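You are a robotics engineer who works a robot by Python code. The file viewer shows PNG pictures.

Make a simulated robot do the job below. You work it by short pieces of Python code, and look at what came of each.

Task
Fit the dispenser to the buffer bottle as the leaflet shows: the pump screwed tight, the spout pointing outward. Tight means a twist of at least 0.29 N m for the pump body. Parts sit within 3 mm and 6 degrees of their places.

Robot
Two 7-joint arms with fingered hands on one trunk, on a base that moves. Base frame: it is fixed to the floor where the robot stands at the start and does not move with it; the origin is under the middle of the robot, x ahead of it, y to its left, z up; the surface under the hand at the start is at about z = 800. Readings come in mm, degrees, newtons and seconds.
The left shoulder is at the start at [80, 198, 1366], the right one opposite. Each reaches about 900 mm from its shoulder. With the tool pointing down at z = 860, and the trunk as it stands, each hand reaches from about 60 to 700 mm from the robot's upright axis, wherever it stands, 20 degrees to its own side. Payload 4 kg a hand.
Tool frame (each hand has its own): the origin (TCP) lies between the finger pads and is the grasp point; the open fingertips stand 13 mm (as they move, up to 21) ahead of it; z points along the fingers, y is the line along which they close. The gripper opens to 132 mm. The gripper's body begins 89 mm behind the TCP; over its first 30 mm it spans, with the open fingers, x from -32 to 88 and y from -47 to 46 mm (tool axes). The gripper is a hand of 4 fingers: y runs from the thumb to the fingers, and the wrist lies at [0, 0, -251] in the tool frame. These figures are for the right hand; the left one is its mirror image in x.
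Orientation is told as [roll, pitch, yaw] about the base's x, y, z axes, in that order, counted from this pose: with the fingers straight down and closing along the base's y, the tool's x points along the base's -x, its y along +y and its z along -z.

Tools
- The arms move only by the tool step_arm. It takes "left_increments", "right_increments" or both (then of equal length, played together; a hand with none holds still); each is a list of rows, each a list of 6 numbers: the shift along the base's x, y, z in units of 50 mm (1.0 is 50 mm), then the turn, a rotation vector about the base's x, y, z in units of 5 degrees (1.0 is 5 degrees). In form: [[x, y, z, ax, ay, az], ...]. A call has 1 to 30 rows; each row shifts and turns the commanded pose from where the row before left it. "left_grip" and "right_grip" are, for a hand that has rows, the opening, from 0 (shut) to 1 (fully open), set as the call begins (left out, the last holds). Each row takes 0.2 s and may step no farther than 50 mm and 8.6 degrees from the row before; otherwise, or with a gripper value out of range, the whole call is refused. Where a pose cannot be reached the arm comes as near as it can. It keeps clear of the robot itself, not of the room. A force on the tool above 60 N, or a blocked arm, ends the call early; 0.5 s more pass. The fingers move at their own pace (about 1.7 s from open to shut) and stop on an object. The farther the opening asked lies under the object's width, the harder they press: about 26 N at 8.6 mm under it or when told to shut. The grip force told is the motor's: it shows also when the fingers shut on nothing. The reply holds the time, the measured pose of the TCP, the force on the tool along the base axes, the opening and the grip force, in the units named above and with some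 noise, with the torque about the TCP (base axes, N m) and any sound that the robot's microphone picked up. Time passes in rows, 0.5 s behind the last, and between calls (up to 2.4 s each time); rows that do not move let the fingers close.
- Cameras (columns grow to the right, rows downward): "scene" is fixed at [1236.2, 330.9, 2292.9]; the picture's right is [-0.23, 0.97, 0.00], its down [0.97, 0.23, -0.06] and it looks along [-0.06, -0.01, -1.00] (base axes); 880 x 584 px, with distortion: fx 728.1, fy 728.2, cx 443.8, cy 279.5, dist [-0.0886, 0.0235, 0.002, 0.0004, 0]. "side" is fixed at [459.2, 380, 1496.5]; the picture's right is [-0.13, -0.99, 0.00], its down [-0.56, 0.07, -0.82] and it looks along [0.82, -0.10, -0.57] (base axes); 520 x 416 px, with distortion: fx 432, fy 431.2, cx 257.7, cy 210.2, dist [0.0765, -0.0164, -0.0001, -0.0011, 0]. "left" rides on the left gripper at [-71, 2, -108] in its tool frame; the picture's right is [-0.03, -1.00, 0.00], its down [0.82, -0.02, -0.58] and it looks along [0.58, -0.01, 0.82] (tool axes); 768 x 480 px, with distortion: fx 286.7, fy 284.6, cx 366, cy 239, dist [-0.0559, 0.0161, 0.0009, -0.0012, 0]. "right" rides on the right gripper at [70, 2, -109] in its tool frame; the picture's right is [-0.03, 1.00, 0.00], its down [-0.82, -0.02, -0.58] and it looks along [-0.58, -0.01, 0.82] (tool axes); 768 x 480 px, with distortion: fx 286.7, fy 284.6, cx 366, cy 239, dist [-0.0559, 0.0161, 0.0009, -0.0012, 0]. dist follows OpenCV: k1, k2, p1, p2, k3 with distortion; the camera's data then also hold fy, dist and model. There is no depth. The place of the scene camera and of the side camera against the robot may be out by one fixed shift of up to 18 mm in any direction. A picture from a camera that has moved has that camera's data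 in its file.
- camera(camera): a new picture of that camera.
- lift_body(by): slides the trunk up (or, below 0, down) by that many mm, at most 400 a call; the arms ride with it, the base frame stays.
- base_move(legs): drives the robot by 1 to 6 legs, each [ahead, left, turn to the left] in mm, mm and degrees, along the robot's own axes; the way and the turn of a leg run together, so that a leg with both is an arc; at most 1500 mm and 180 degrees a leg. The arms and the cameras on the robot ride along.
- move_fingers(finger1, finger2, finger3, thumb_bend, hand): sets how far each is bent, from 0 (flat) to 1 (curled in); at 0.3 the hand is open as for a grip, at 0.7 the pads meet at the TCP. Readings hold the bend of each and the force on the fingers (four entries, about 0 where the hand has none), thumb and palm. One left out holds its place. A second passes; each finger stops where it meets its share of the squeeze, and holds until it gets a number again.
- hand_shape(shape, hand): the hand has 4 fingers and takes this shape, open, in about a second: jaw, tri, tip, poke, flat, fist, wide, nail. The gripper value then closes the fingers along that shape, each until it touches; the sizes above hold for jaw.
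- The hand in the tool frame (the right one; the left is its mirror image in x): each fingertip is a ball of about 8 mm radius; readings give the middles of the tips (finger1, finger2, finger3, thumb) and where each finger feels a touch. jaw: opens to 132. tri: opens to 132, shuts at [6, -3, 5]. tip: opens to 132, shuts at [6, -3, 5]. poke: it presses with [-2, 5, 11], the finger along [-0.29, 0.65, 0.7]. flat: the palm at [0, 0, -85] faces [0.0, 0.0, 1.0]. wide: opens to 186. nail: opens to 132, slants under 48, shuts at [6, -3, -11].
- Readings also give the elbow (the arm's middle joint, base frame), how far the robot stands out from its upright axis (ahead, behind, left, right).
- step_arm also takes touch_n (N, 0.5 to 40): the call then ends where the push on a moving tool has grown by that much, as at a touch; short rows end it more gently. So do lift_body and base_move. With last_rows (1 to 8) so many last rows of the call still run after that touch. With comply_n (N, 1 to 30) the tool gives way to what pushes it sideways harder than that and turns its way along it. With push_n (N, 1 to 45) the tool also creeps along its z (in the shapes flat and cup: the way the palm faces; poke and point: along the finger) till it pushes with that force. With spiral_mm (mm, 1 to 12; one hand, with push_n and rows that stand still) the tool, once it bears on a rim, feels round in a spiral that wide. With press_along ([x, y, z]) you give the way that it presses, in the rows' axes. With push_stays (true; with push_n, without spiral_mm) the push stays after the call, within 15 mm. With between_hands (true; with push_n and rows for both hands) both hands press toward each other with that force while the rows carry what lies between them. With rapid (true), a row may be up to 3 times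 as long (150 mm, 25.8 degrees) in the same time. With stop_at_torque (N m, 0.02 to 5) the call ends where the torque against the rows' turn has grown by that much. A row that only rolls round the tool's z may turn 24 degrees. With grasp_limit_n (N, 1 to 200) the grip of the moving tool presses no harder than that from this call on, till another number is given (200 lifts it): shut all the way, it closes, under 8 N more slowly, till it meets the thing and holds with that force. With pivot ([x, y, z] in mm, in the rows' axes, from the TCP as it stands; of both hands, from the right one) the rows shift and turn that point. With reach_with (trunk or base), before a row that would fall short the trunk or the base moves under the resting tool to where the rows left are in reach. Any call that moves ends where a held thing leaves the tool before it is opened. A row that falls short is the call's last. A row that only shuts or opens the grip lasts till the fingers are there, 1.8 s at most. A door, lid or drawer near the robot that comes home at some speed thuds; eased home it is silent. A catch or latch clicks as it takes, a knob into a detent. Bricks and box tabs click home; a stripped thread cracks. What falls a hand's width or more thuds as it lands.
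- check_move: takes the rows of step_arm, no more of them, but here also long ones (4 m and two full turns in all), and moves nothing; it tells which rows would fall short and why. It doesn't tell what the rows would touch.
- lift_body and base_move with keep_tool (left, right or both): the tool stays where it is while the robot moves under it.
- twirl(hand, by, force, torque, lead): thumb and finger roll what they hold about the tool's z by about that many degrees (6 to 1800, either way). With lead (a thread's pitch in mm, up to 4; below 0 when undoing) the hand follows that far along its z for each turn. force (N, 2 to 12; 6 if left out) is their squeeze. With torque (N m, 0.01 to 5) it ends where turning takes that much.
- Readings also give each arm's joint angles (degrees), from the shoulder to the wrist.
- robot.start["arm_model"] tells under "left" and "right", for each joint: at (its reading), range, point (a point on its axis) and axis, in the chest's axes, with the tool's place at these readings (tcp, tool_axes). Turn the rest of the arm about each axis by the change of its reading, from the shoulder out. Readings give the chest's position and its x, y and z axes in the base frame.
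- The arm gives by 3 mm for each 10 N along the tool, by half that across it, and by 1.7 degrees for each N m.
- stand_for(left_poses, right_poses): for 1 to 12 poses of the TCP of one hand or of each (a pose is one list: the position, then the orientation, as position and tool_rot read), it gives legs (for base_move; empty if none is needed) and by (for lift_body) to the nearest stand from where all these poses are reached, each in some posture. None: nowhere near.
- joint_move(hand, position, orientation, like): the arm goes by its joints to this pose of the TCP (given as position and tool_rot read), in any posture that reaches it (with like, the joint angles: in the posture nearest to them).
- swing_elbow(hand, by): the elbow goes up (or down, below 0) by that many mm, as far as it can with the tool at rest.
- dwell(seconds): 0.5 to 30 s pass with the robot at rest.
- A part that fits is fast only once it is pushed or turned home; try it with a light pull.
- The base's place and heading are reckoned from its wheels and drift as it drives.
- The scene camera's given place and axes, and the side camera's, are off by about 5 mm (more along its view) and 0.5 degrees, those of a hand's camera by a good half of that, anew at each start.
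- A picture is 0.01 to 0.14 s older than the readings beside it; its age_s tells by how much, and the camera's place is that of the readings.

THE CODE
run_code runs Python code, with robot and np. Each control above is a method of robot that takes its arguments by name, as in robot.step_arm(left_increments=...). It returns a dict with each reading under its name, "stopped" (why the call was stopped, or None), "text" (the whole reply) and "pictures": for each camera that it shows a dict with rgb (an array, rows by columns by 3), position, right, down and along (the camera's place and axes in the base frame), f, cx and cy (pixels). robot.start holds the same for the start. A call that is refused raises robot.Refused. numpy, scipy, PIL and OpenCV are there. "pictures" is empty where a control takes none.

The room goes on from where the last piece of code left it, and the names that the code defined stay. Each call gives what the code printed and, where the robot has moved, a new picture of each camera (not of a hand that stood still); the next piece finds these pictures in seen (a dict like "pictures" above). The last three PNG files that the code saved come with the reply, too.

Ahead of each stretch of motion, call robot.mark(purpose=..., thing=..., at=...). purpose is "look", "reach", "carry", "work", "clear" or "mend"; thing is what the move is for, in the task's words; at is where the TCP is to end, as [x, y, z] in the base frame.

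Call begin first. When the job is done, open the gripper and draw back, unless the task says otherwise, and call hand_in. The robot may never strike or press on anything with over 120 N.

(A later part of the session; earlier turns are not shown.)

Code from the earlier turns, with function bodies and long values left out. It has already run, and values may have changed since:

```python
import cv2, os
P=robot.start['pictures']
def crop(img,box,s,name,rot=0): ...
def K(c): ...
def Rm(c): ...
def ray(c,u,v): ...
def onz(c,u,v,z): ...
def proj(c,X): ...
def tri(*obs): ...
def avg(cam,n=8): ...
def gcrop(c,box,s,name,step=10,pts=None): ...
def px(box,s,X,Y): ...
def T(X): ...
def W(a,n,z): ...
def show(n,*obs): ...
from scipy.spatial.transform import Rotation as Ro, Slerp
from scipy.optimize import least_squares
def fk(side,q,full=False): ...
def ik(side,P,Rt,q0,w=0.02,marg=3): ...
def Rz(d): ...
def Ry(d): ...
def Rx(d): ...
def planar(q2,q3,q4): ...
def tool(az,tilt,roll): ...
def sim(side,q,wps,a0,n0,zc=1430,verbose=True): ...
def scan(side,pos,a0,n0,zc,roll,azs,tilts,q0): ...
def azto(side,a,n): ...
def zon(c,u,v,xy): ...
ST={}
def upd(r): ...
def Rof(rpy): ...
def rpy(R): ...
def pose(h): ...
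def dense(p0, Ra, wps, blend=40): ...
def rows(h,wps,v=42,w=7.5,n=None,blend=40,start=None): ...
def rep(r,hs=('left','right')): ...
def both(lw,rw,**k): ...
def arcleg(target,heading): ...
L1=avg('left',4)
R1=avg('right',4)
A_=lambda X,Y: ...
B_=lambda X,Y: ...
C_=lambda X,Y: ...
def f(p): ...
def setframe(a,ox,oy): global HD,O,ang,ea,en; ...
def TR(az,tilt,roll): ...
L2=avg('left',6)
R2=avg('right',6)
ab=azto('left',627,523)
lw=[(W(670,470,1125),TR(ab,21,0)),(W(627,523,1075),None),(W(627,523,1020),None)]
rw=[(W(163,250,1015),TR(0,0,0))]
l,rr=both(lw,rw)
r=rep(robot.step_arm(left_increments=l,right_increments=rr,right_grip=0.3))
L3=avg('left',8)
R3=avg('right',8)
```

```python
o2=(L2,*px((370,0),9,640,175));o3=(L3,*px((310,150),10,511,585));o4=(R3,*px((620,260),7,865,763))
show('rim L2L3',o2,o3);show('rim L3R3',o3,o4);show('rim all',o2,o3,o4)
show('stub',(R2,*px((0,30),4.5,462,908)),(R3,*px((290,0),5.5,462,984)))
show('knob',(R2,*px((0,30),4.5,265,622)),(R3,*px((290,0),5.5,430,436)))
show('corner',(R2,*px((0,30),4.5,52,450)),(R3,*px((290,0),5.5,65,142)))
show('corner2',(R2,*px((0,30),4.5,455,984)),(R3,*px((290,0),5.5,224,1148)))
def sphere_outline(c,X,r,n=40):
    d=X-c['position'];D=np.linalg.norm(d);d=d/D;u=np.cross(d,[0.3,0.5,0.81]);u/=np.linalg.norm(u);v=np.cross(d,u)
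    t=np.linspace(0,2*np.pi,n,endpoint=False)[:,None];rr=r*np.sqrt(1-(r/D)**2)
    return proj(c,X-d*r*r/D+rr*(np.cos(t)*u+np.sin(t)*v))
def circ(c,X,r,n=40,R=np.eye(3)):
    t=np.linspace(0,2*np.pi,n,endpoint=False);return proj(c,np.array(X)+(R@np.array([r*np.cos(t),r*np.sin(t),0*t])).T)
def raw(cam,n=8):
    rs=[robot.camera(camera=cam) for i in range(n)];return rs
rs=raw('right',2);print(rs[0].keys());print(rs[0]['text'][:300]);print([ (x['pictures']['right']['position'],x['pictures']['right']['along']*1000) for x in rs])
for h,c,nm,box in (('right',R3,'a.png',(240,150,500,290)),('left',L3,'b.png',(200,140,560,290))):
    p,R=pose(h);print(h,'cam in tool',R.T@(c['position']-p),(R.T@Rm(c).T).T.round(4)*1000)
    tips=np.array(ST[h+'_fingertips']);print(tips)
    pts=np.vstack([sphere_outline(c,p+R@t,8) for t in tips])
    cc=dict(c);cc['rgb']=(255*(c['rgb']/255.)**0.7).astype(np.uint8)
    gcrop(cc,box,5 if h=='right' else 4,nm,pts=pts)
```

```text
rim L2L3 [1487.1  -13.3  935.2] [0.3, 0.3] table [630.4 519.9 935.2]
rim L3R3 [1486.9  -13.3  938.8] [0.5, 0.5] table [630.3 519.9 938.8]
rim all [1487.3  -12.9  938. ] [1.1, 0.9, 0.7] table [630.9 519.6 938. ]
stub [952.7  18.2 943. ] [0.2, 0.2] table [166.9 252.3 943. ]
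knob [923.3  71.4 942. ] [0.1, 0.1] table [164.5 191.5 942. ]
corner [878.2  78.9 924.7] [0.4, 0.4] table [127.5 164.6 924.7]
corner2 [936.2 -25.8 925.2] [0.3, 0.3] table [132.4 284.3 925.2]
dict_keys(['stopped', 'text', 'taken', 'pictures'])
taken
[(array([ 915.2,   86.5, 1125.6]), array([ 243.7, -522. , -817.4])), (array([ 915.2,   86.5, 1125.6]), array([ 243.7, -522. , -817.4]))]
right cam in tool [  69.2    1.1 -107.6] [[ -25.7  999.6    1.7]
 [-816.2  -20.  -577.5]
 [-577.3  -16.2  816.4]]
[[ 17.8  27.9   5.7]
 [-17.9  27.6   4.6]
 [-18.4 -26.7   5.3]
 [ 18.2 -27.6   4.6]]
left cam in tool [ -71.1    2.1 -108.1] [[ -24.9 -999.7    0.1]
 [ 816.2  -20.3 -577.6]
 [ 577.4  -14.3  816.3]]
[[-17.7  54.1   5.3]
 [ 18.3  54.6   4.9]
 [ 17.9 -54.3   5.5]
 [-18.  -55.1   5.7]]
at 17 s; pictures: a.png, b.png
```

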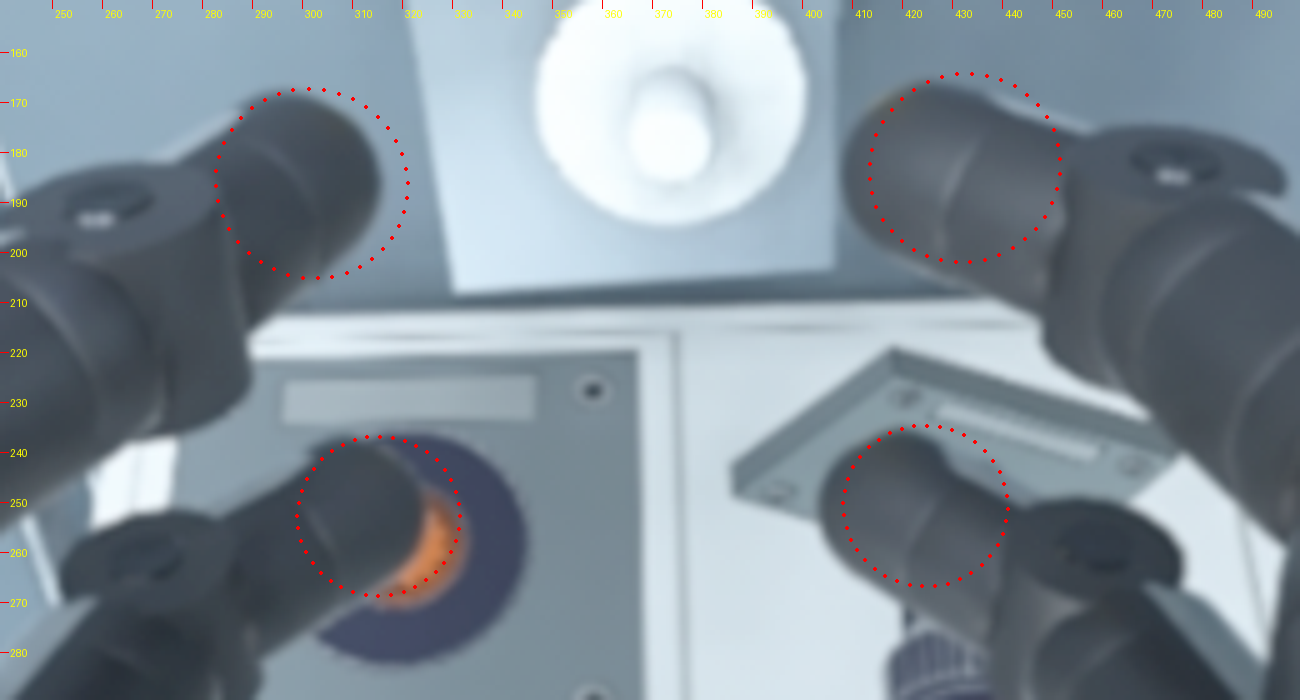

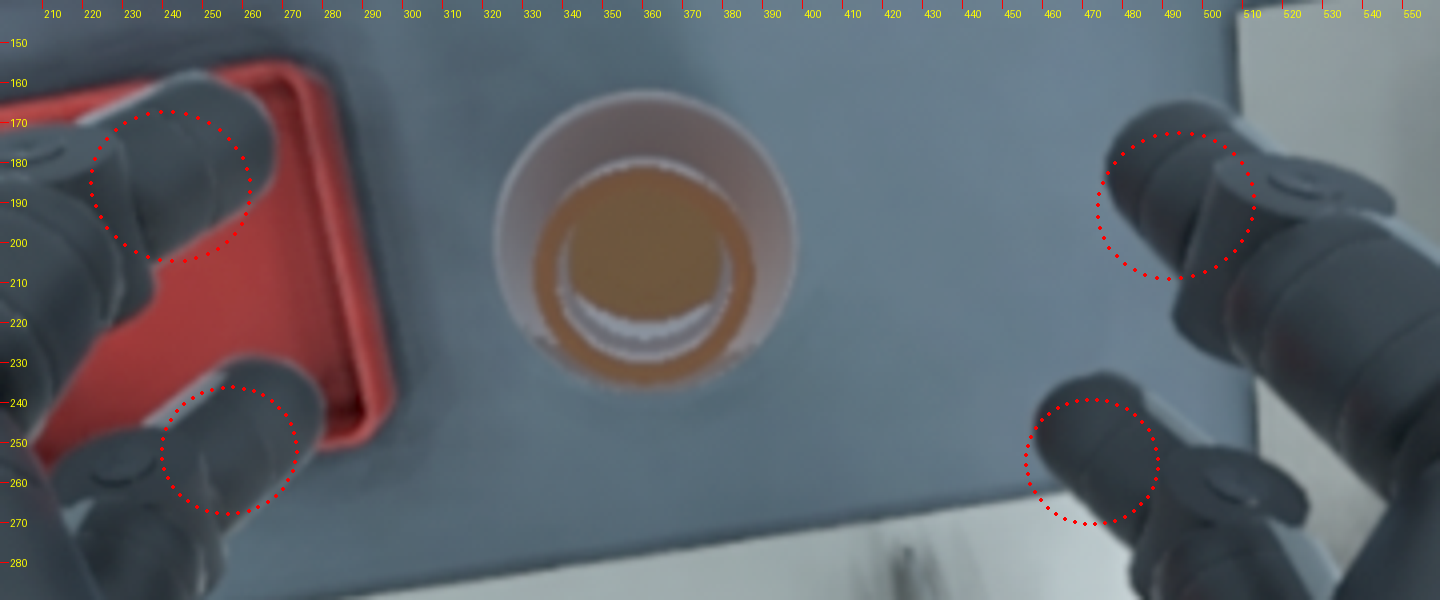

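```python
from scipy.ndimage import map_coordinates, gaussian_filter
def gray(c): return c['rgb'].astype(float).mean(2)
def edge_pts(img,pts,nrm,w=4,sign=1):
    out=[];s=np.arange(-w,w+.01,.1)
    for p,n in zip(pts,nrm):
        v=map_coordinates(img,[p[1]+s*n[1],p[0]+s*n[0]],order=3,mode='nearest');g=np.gradient(v)*sign if sign else np.abs(np.gradient(v))
        k=np.argmax(g);out.append([*(p+s[k]*n),g[k]*10,k in(0,len(s)-1)])
    return np.array(out,float)
def fit_tip(c,c0,r0,a_lo,a_hi):
    img=gaussian_filter(gray(c),.5);c0=np.array(c0,float)
    for it in range(3):
        t=np.radians(np.linspace(a_lo,a_hi,25));n=np.c_[np.cos(t),-np.sin(t)]
        e=edge_pts(img,c0+r0*n,n,w=4);ok=(e[:,3]==0)&(e[:,2]>3)
        s=least_squares(lambda p:np.r_[np.hypot(*(e[ok,:2]-p[:2]).T)-p[2],0.3*(p[2]-r0)],[*c0,r0],loss='soft_l1',f_scale=.4)
        c0=s.x[:2];r1=s.x[2]
    return c0,r1,e[ok,:2]
tips={}
spec={'R3':(R3,[((296,186),18.5,-60,110),((426,184),18.5,70,240),((310,253),15.5,-60,100),((419,252),15.5,80,240)]),
 'L3':(L3,[((250,176),18,-50,120),((495,183),18,60,220),((264,245),15.5,-50,120),((474,249),15.5,60,220)]),
 'R2':(R2,[((194,191),18.5,-30,140),((530,185),18.5,40,200),((220,256),15.5,-30,140),((509,252),15.5,40,200)]),
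 'L0':(P['left'],[((204,177),18.5,-30,140),((537,185),18.5,40,200),((225,245),15.5,-30,140),((514,251),15.5,40,200)])}
for k,(c,sp) in spec.items():
    tips[k]=[fit_tip(c,*s) for s in sp];print(k,[(t[0].round(1).tolist(),round(t[1],1)) for t in tips[k]])
for k,nm,box,s in (('R2','a.png',(160,140,580,290),3.5),('L0','b.png',(160,140,580,290),3.5),('R3','c.png',(240,150,500,290),5)):
    c=spec[k][0];cc=dict(c);cc['rgb']=(255*(c['rgb']/255.)**0.7).astype(np.uint8)
    gcrop(cc,box,s,nm,pts=np.vstack([t[2] for t in tips[k]]+[t[0][None] for t in tips[k]]))
```

```text
R3 [([297.1, 186.4], np.float64(18.3)), ([425.6, 184.2], np.float64(18.0)), ([308.7, 252.4], np.float64(15.5)), ([418.9, 251.4], np.float64(15.6))]
L3 [([249.6, 177.5], np.float64(17.8)), ([494.6, 183.0], np.float64(18.4)), ([264.2, 244.0], np.float64(14.8)), ([473.5, 247.9], np.float64(15.4))]
R2 [([194.6, 190.4], np.float64(18.6)), ([531.5, 185.8], np.float64(20.4)), ([219.1, 255.9], np.float64(16.9)), ([508.9, 251.3], np.float64(16.9))]
L0 [([202.0, 178.9], np.float64(21.0)), ([538.2, 186.1], np.float64(20.5)), ([223.6, 245.6], np.float64(17.5)), ([513.0, 250.5], np.float64(17.1))]
at 17 s; pictures: a.png, b.png, c.png
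```

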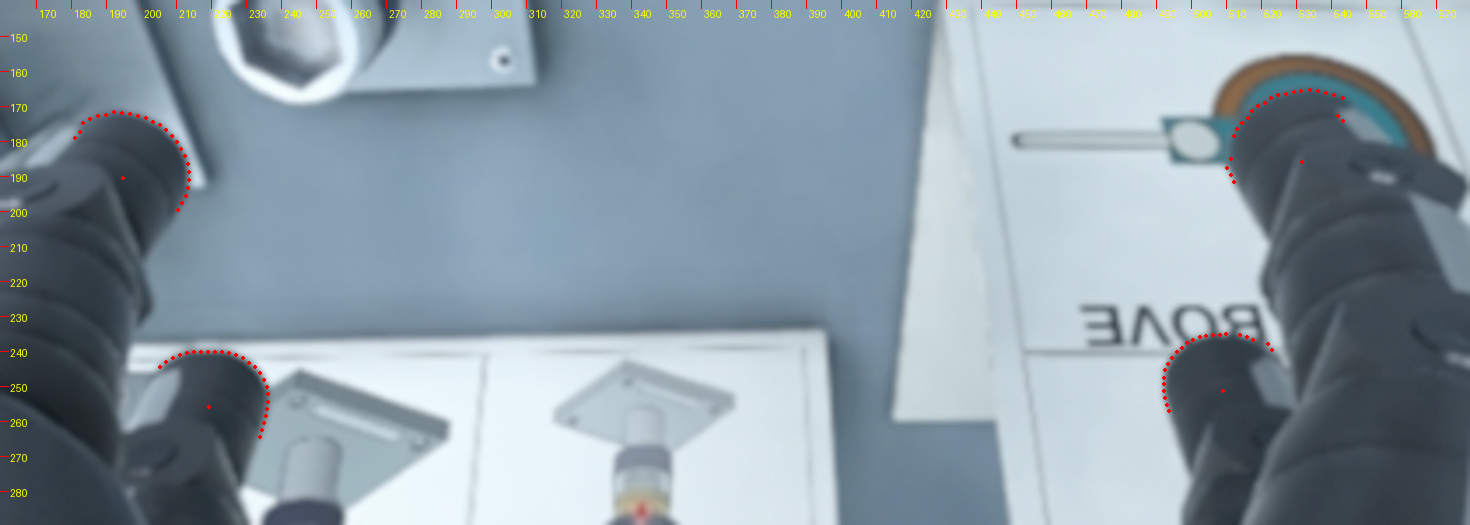

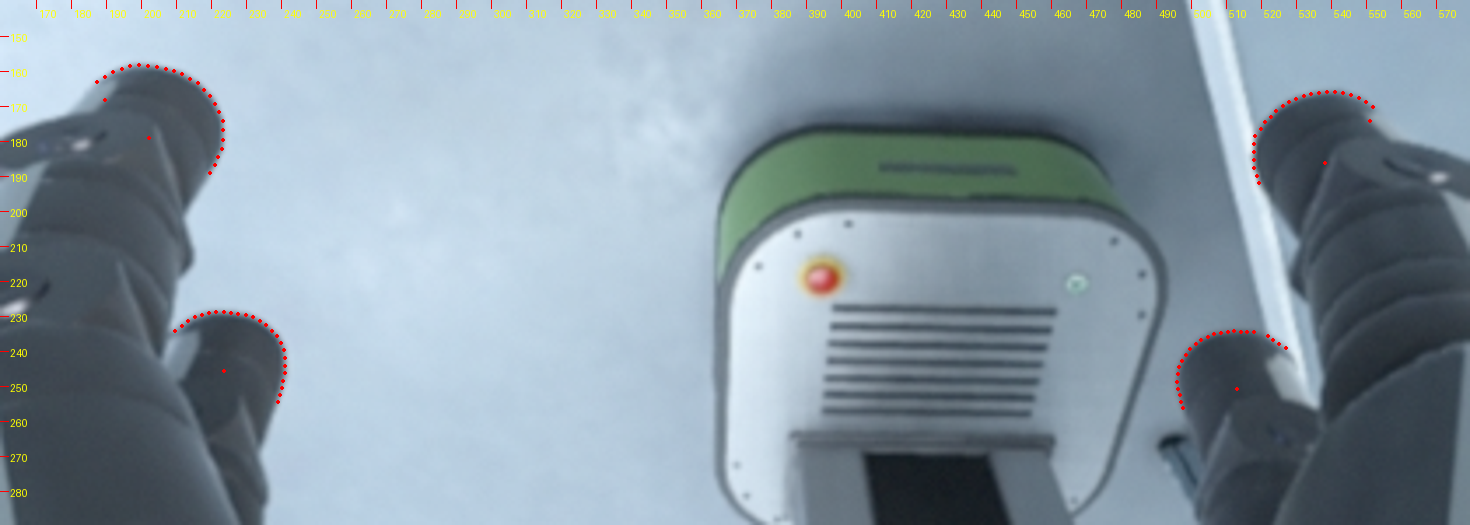

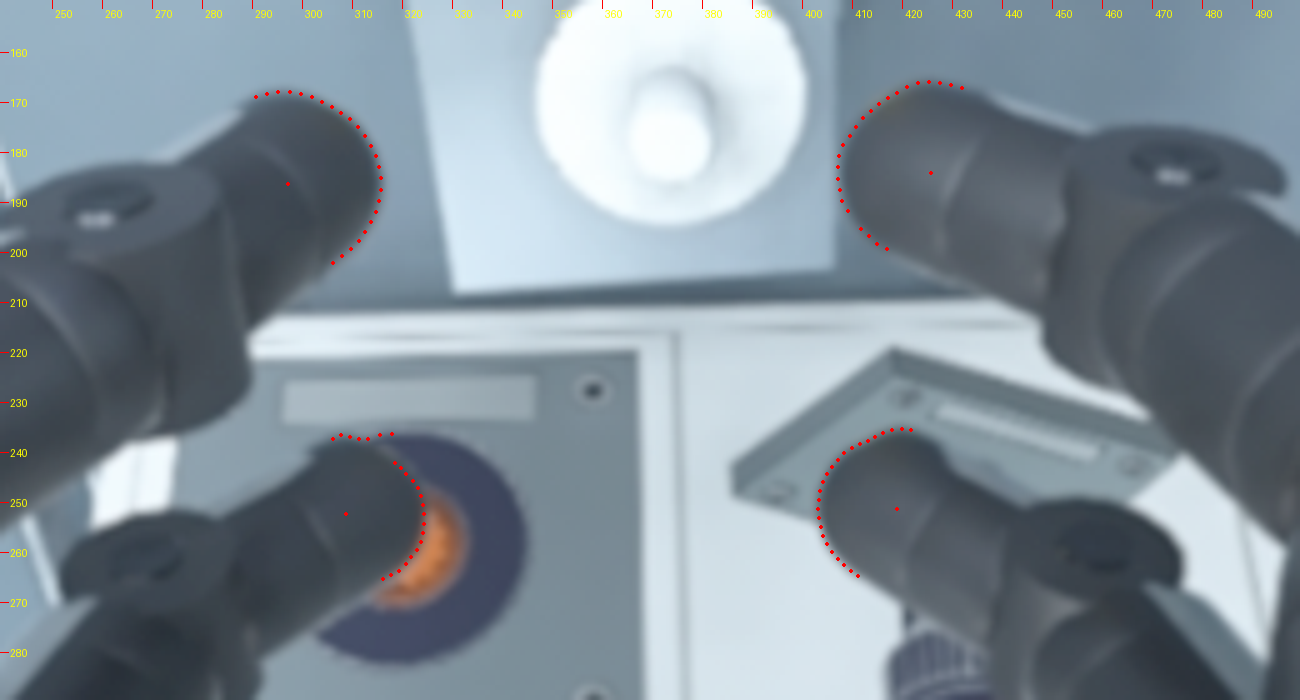

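```python
samp={'right':[(P['right'],[363.8,-139,982],[0,0,-.1]),(R1,[1079.8,308.9,1046.2],[0,.1,-63.5]),(R2,[1140.9,181.9,1045.8],[0,.2,-63.5]),(R3,[945.2,24.3,1017.9],[.1,.1,-63.5])],
 'left':[(P['left'],[578.7,233,986.4],[0,0,0]),(L1,[1443,329.7,1144.3],[-.1,-25.1,-73.4]),(L2,[1504.2,204.7,1143.3],[-.1,-25,-73.4]),(L3,[1484.1,-16.5,1021.3],[-.1,-21.1,-73.9])]}
MT={}
for h,ss in samp.items():
    t=np.array([Rof(o).T@(c['position']-p) for c,p,o in ss]);Rr=Ro.from_matrix([Rof(o).T@Rm(c).T for c,p,o in ss]);print(h,t.tolist().__repr__()[:0],t, np.degrees((Rr*Rr.mean().inv()).as_rotvec())*10)
    MT[h]=(t.mean(0),Rr.mean().as_matrix())
for c in (L1,L2,L3,P['left']): c['hand']='left'
for c in (R1,R2,R3,P['right']): c['hand']='right'
gcrop(R2,(190,60,570,260),3.6,'a.png',step=20)
gcrop(L2,(540,150,768,340),6,'b.png',step=20)
gcrop(R3,(420,0,768,260),4,'c.png',step=20)
```

```text
right  [[  70.6    3.4 -107.7]
 [  69.8    1.8 -107.2]
 [  70.8    2.5 -107.2]
 [  69.2    1.1 -107.6]] [[-0.6  0.8 -0.6]
 [-0.3  0.1  0. ]
 [ 0.2 -0.6  0.4]
 [ 0.7 -0.3  0.2]]
left  [[ -72.     0.3 -108.3]
 [ -72.     3.6 -109. ]
 [ -72.1    2.5 -107.5]
 [ -71.1    2.1 -108.1]] [[-0.5  0.3  0.5]
 [ 0.3 -0.9 -0.8]
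 [ 0.3  0.2 -0.1]
 [-0.1  0.4  0.4]]
at 17 s; pictures: a.png, b.png, c.png
```

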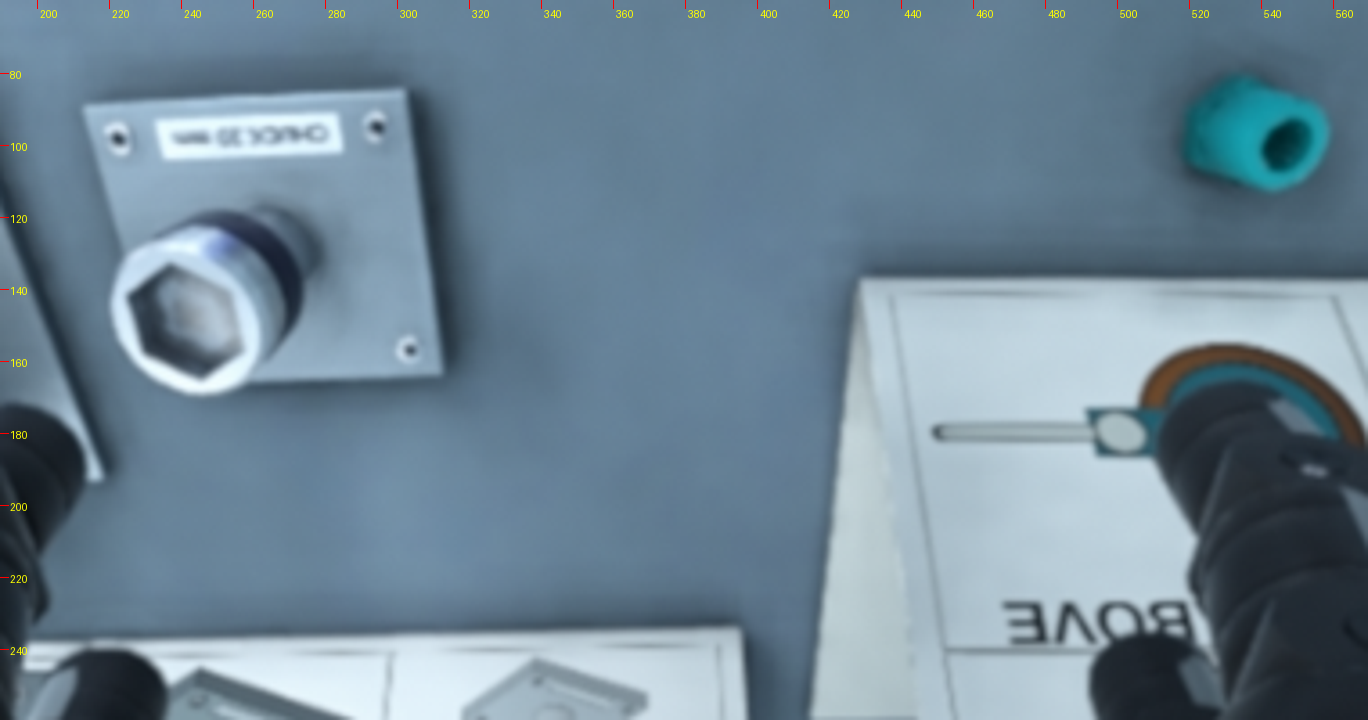

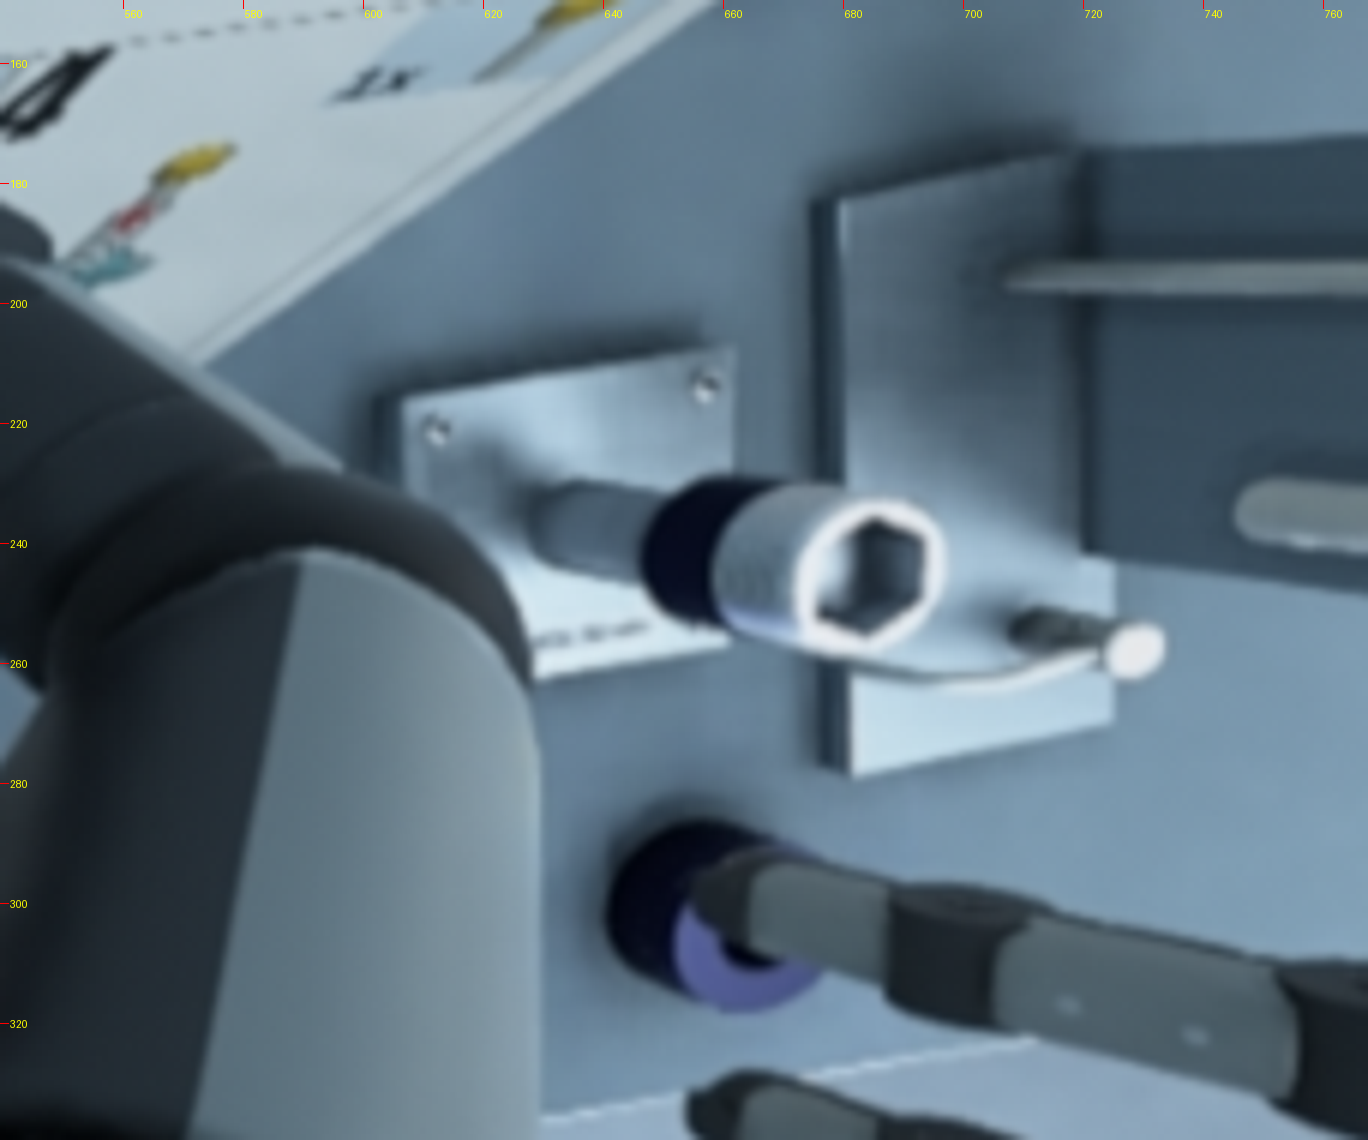

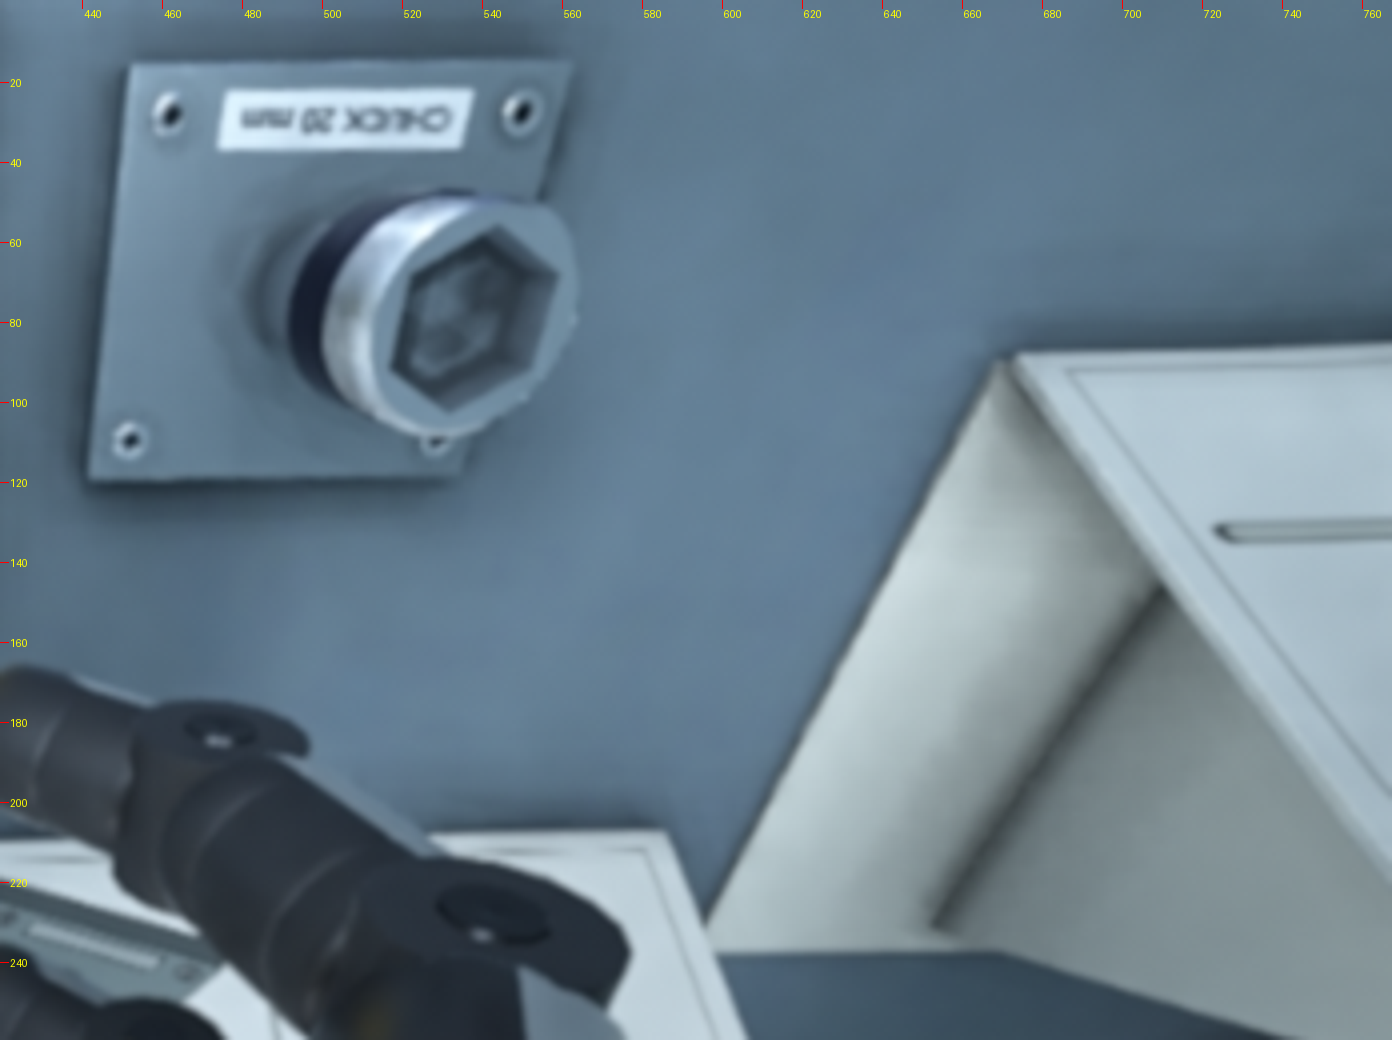

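```python
MT['right']=(np.array([70.1,2.1,-108.0]),MT['right'][1]);MT['left']=(np.array([-71.5,2.1,-108.2]),MT['left'][1])
V=dict(L1=L1,R1=R1,L2=L2,R2=R2,L3=L3,R3=R3)
def cp(v,box,s): return lambda X,Y:(v,*px(box,s,X,Y))
a1=cp('L1',(230,30),4);b1=cp('L1',(560,60),5);c1=cp('R1',(120,90),3.3);r2=cp('R2',(190,60),3.6);r2b=cp('R2',(0,30),4.5);l2=cp('L2',(540,150),6);r3=cp('R3',(420,0),4);r3b=cp('R3',(290,0),5.5)
LM=dict(
 s1=[b1(499,571),c1(431,386),r2(118,138),r3(171,114)],
 s2=[b1(271,606),c1(623,381),r2(377,127),r3(521,112)],
 s3=[b1(266,391),c1(644,516),r2(409,350),l2(438,429)],
 s4=[b1(502,356),r3(130,440),l2(705,385)],
 chuck=[b1(651,448),c1(495,563),r2(186,321),l2(871,577),r3(474,320)],
 teal=[a1(936,689),c1(1291,408),r2(1288,143)],
 leafn=[a1(1166,535),c1(982,467),r2(860,279),r3(1012,353)],
 ra=[b1(630,719),c1(271,253),r2b(717,42),l2(853,776)],
 rb=[b1(859,669),c1(79,270),r2b(389,78),l2(1113,721)],
 spout=[b1(882,582),r2b(498,246),l2(1135,651)],
 dec=[c1(895,687),r2(740,627),r3(666,831)],
 rim=[('L2',*o2[1:]),('L3',*o3[1:]),('R3',*o4[1:])],
 stub=[r2b(462,908),r3b(462,984)],knob=[r2b(265,622),r3b(430,436)],co=[r2b(52,450),r3b(65,142)],co2=[r2b(455,984),r3b(224,1148)],
 peg=[a1(280,926),('L2',317.5,344)],ring=[b1(554,846),c1(330,161)])
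del LM['peg']
TIP=[('right',R3,tips['R3'],27.4),('left',L3,tips['L3'],54.4),('right',R2,tips['R2'],74.0),('left',P['left'],tips['L0'],74.0)]
def cal(c,e):
    c=dict(c);R=Rm(c).T;U,_,Vt=np.linalg.svd(R);R=U@Vt;c['position']=c['position']+R@e[:3];R2_=R@Ro.from_rotvec(np.radians(e[3:6])).as_matrix();c['right'],c['down'],c['along']=R2_.T;return c
def toolcam(c,h):
    c=dict(c);c['position']=MT[h][0];c['right'],c['down'],c['along']=MT[h][1].T;return c
def rays(c,uv):
    p=cv2.undistortPointsIter(np.array(uv,float).reshape(-1,1,2),K(c),np.array(c['dist'],float),None,None,(3,100,1e-10))[:,0]
    d=np.c_[p,np.ones(len(p))]@Rm(c);return d/np.linalg.norm(d,axis=1)[:,None]
def BA(LM,V,show_=True,stand1=('L1','R1'),extra=None):
    names=list(LM);vn=list(V)
    X0=np.array([tri(*[(V[v],u,w) for v,u,w in LM[n]])[0] for n in names])
    def unpack(x):
        e={'left':x[:6],'right':x[6:12]};rv=x[12];dy=x[13:17];st=x[17:20];pv=x[20:20+3*len(vn)].reshape(-1,3);X=x[20+3*len(vn):].reshape(-1,3)
        cs={}
        for i,v in enumerate(vn):
            c=cal(V[v],e[V[v]['hand']]);c['position']=c['position']+pv[i]
            if v in stand1:
                Rr=Rz(st[2]);ctr=np.array([1040,696,0]);c['position']=Rr@(c['position']-ctr)+ctr+[st[0],st[1],0]
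                for k in('right','down','along'): c[k]=Rr@c[k]
            cs[v]=c
        return e,rv,dy,st,pv,X,cs
    def f(x):
        e,rv,dy,st,pv,X,cs=unpack(x);res=[]
        for n,Xi in zip(names,X):
            for v,u,w in LM[n]: res+=list((proj(cs[v],Xi)-[u,w])/.5)
        for (h,c,tp,y),d in zip(TIP,dy):
            ct=cal(toolcam(c,h),e[h]);sg=1 if h=='right' else -1
            for t,(sx,sy) in zip(tp,((1,-1),(1,1),(-1,-1),(-1,1))):
                C=np.array([18*sx*sg,(y+d)*sy*sg,5.]);D=C-ct['position'];dd=np.linalg.norm(D)
                res+=list((np.arccos(rays(ct,t[2])@D/dd)-np.arcsin(rv/dd))*286/1.5)
        for h in e: res+=list(e[h][:3]/2)+list(e[h][3:]/.25)
        res+=list(dy/.4)+list(st/[4,4,.4])+list(pv.ravel()/.4)
        return np.array(res)
    s=least_squares(f,np.r_[np.zeros(12),8,np.zeros(7+3*len(vn)),X0.ravel()],loss='soft_l1',x_scale='jac')
    e,rv,dy,st,pv,X,cs=unpack(s.x)
    with np.printoptions(precision=2):
        print(e,'r',rv,dy,st);print(pv.ravel());print('rms',np.sqrt(np.mean(s.fun**2)))
        cov=np.linalg.inv(s.jac.T@s.jac);print('sd',np.sqrt(np.diag(cov))[:13])
    if show_:
        for n,Xi in zip(names,X): print(n,T(Xi),[float(np.linalg.norm(proj(cs[v],Xi)-[u,w]).round(1)) for v,u,w in LM[n]])
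    return e,dict(zip(names,X))
E,XL=BA(LM,V)
```

```text
{'left': array([-1.71,  4.99,  0.06,  0.31, -0.14,  0.16]), 'right': array([ 1.27,  0.69, -0.11,  0.16,  0.06, -0.3 ])} r 7.768303279694403 [ 0.21 -0.9  -0.73 -0.76] [ 2.13  0.08 -0.03]
[ 0.09  0.25 -0.22 -0.07 -0.25  0.36 -0.15 -0.27  0.11 -0.05  1.55 -0.    0.04 -0.12 -0.02  0.14 -0.05 -0.18]
rms 0.4974494470781778
sd [0.29 0.45 0.59 0.17 0.1  0.06 0.29 0.47 0.57 0.18 0.1  0.07 0.1 ]
s1 [252.2 163.4 810.1] [0.5, 0.3, 0.2, 0.2]
s2 [332.5 163.2 810. ] [0.3, 0.3, 0.2, 0.3]
s3 [332.4 233.5 809. ] [0.1, 0.2, 0.4, 0.7]
s4 [252.5 233.6 809.2] [0.3, 0.2, 0.5]
chuck [293.  198.2 887.3] [0.4, 0.9, 0.1, 0.2, 0.0]
teal [598.7 168.  834.4] [0.1, 0.2, 0.1]
leafn [484.9 214.9 801. ] [0.6, 0.4, 0.4, 0.3]
ra [201.9 105.6 807.2] [0.2, 0.5, 0.3, 0.2]
rb [121.4 109.8 806.4] [0.4, 0.2, 0.2, 0.1]
spout [148.6 142.8 830.7] [0.2, 0.1, 0.3]
dec [449.6 356.  802.1] [0.3, 0.2, 0.3]
rim [632.8 516.9 937.4] [0.2, 0.2, 0.1]
stub [168.2 252.5 943. ] [0.3, 0.2]
knob [165.5 191.6 942.2] [0.3, 0.2]
co [128.2 164.7 924.6] [0.6, 0.3]
co2 [133.9 284.6 925.3] [0.4, 0.3]
ring [242.9  68.  820.2] [0.4, 0.3]
at 17 s; pictures: none, as the robot has not moved
```

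```python
def cam(h,n=6):
    c=avg(h,n);c['hand']=h;return c
def C(c): return cal(c,E[c['hand']])
def cpose(c):
    # tool pose from the camera's data (less noisy than the TCP reading)
    R=Rm(c).T;U,_,Vt=np.linalg.svd(R);R=U@Vt@MT[c['hand']][1].T;return c['position']-R@MT[c['hand']][0],R
c=C(L3)
print('rim dia',np.linalg.norm(onz(c,*px((310,150),10,232,585),937)-onz(c,*px((310,150),10,790,585),937)),'inner',np.linalg.norm(onz(c,*px((310,150),10,293,585),937)-onz(c,*px((310,150),10,732,585),937)))
for z in (885,895): print('body',z,np.linalg.norm(onz(c,*px((310,150),10,130,500),z)-onz(c,*px((310,150),10,898,500),z)),T(onz(c,*px((310,150),10,514,500),z)))
c=C(R3);f3=lambda X,Y,z:onz(c,*px((290,0),5.5,X,Y),z)
print('disc',np.linalg.norm(f3(315,932,927)-f3(612,932,927)),T((f3(463,790,927)+f3(463,1074,927))/2),'stub',np.linalg.norm(f3(418,984,943)-f3(507,984,943)),'knob',np.linalg.norm(f3(276,436,941)-f3(586,436,941)))
c=C(R3);print('neck foot',zon(c,*px((620,260),7,725,648),XL['rim'][:2]),'shoulder',zon(c,*px((620,260),7,610,545),XL['rim'][:2]))
pl,Rl=cpose(L3);pr,Rr_=cpose(R3);print(T(pl),T(pr))
Rl=TR(ab,21,0);gl=XL['rim']*[1,1,0]+[0,0,925.5]-5*Rl[:,2]
Rt=TR(0,0,0);gt=XL['stub']*[1,1,0]+[0,0,941.5]-18*Rt[:,0]
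print(T(gl),T(gt))
l=rows('left',[(gl+[0,0,45],Rl),(gl,None)],v=25,n=6,blend=15,start=cpose(L3));rr=rows('right',[(gt+[0,0,35],Rt),(gt,None)],v=25,n=6,blend=15,start=cpose(R3))
print(robot.check_move(left_increments=l,right_increments=rr)['text'][:100])
robot.mark(purpose='reach',thing='buffer bottle (left hand), dip tube (right hand)',at=gl.round().tolist())
r=rep(robot.step_arm(left_increments=l,right_increments=rr,left_grip=0.5,right_grip=0.18,touch_n=6))
L4=cam('left');R4=cam('right');print(T(cpose(L4)[0]),T(cpose(R4)[0]),r['right_fingertips'])
gcrop(L4,(220,100,520,340),4,'a.png');gcrop(R4,(270,110,450,290),6,'b.png')
```

```text
rim dia 41.39992604309474 inner 32.56488874696733
body 885 70.52511016505615 [632.9 517.5 885. ]
body 895 67.85216086635636 [632.7 518.5 895. ]
disc 39.20019284071812 [168.6 253.  927. ] stub 11.009636002969048 knob 32.27757662270331
neck foot [1487.8   -9.7  915.1] shoulder [1487.9   -9.   893. ]
[ 626.5  521.  1021. ] [ 161.7  244.4 1017.5]
[633.1 515.1 930.2] [168.2 270.5 941.5]
every row is in reach
left fingertips at the last pose, as now bent (base frame): [[1545.0, -12.0, 9
t 21.1 stopped: stopped in row 6 (right hand): the force on the tool changed by as much as was asked; the commanded pose now lies on the row's line, as far along as the tool got
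left [1487.3, -8.4, 932.2] [-0.1, -21.0, -74.4] F [0.6, -0.1, -0.1] M [0.0, 0.0, 0.01] gap 65.4 gf 0.1 q [-10.0, 26.2, 22.0, 43.4, 24.6, -83.6, 113.1]
right [965.2, 0.6, 944.7] [0.0, -0.1, -62.9] F [0.4, 1.1, 1.5] M [0.01, 0.01, 0.02] gap 24.9 gf 0.0 q [26.0, -11.9, 52.6, 62.4, 133.8, 129.0, 17.2]
left joints allow a turn about the tool's z of: [280.0, -60.0] | right joints allow a turn about the tool's z of: [160.0, -200.0] | trunk travel left (down, up): [-841.0, -1.0] | robot x, y, heading: [1099.9, 574.6, -63.6] | chest position: [1101.5, 568.2, 1431.5] | stopped in row 6 (right hand): the force on the tool changed by as much as was asked; the commanded pose now lies on the row's line, as far along as the tool got
[632.5 516.7 931.8] [169.  273.1 943.9] [[18.2, 19.8, 4.8], [-18.5, 20.1, 4.7], [-18.3, -20.0, 4.6], [18.4, -20.0, 5.1]]
at 21 s; pictures: scene, right, left, side, a.png, b.png
```

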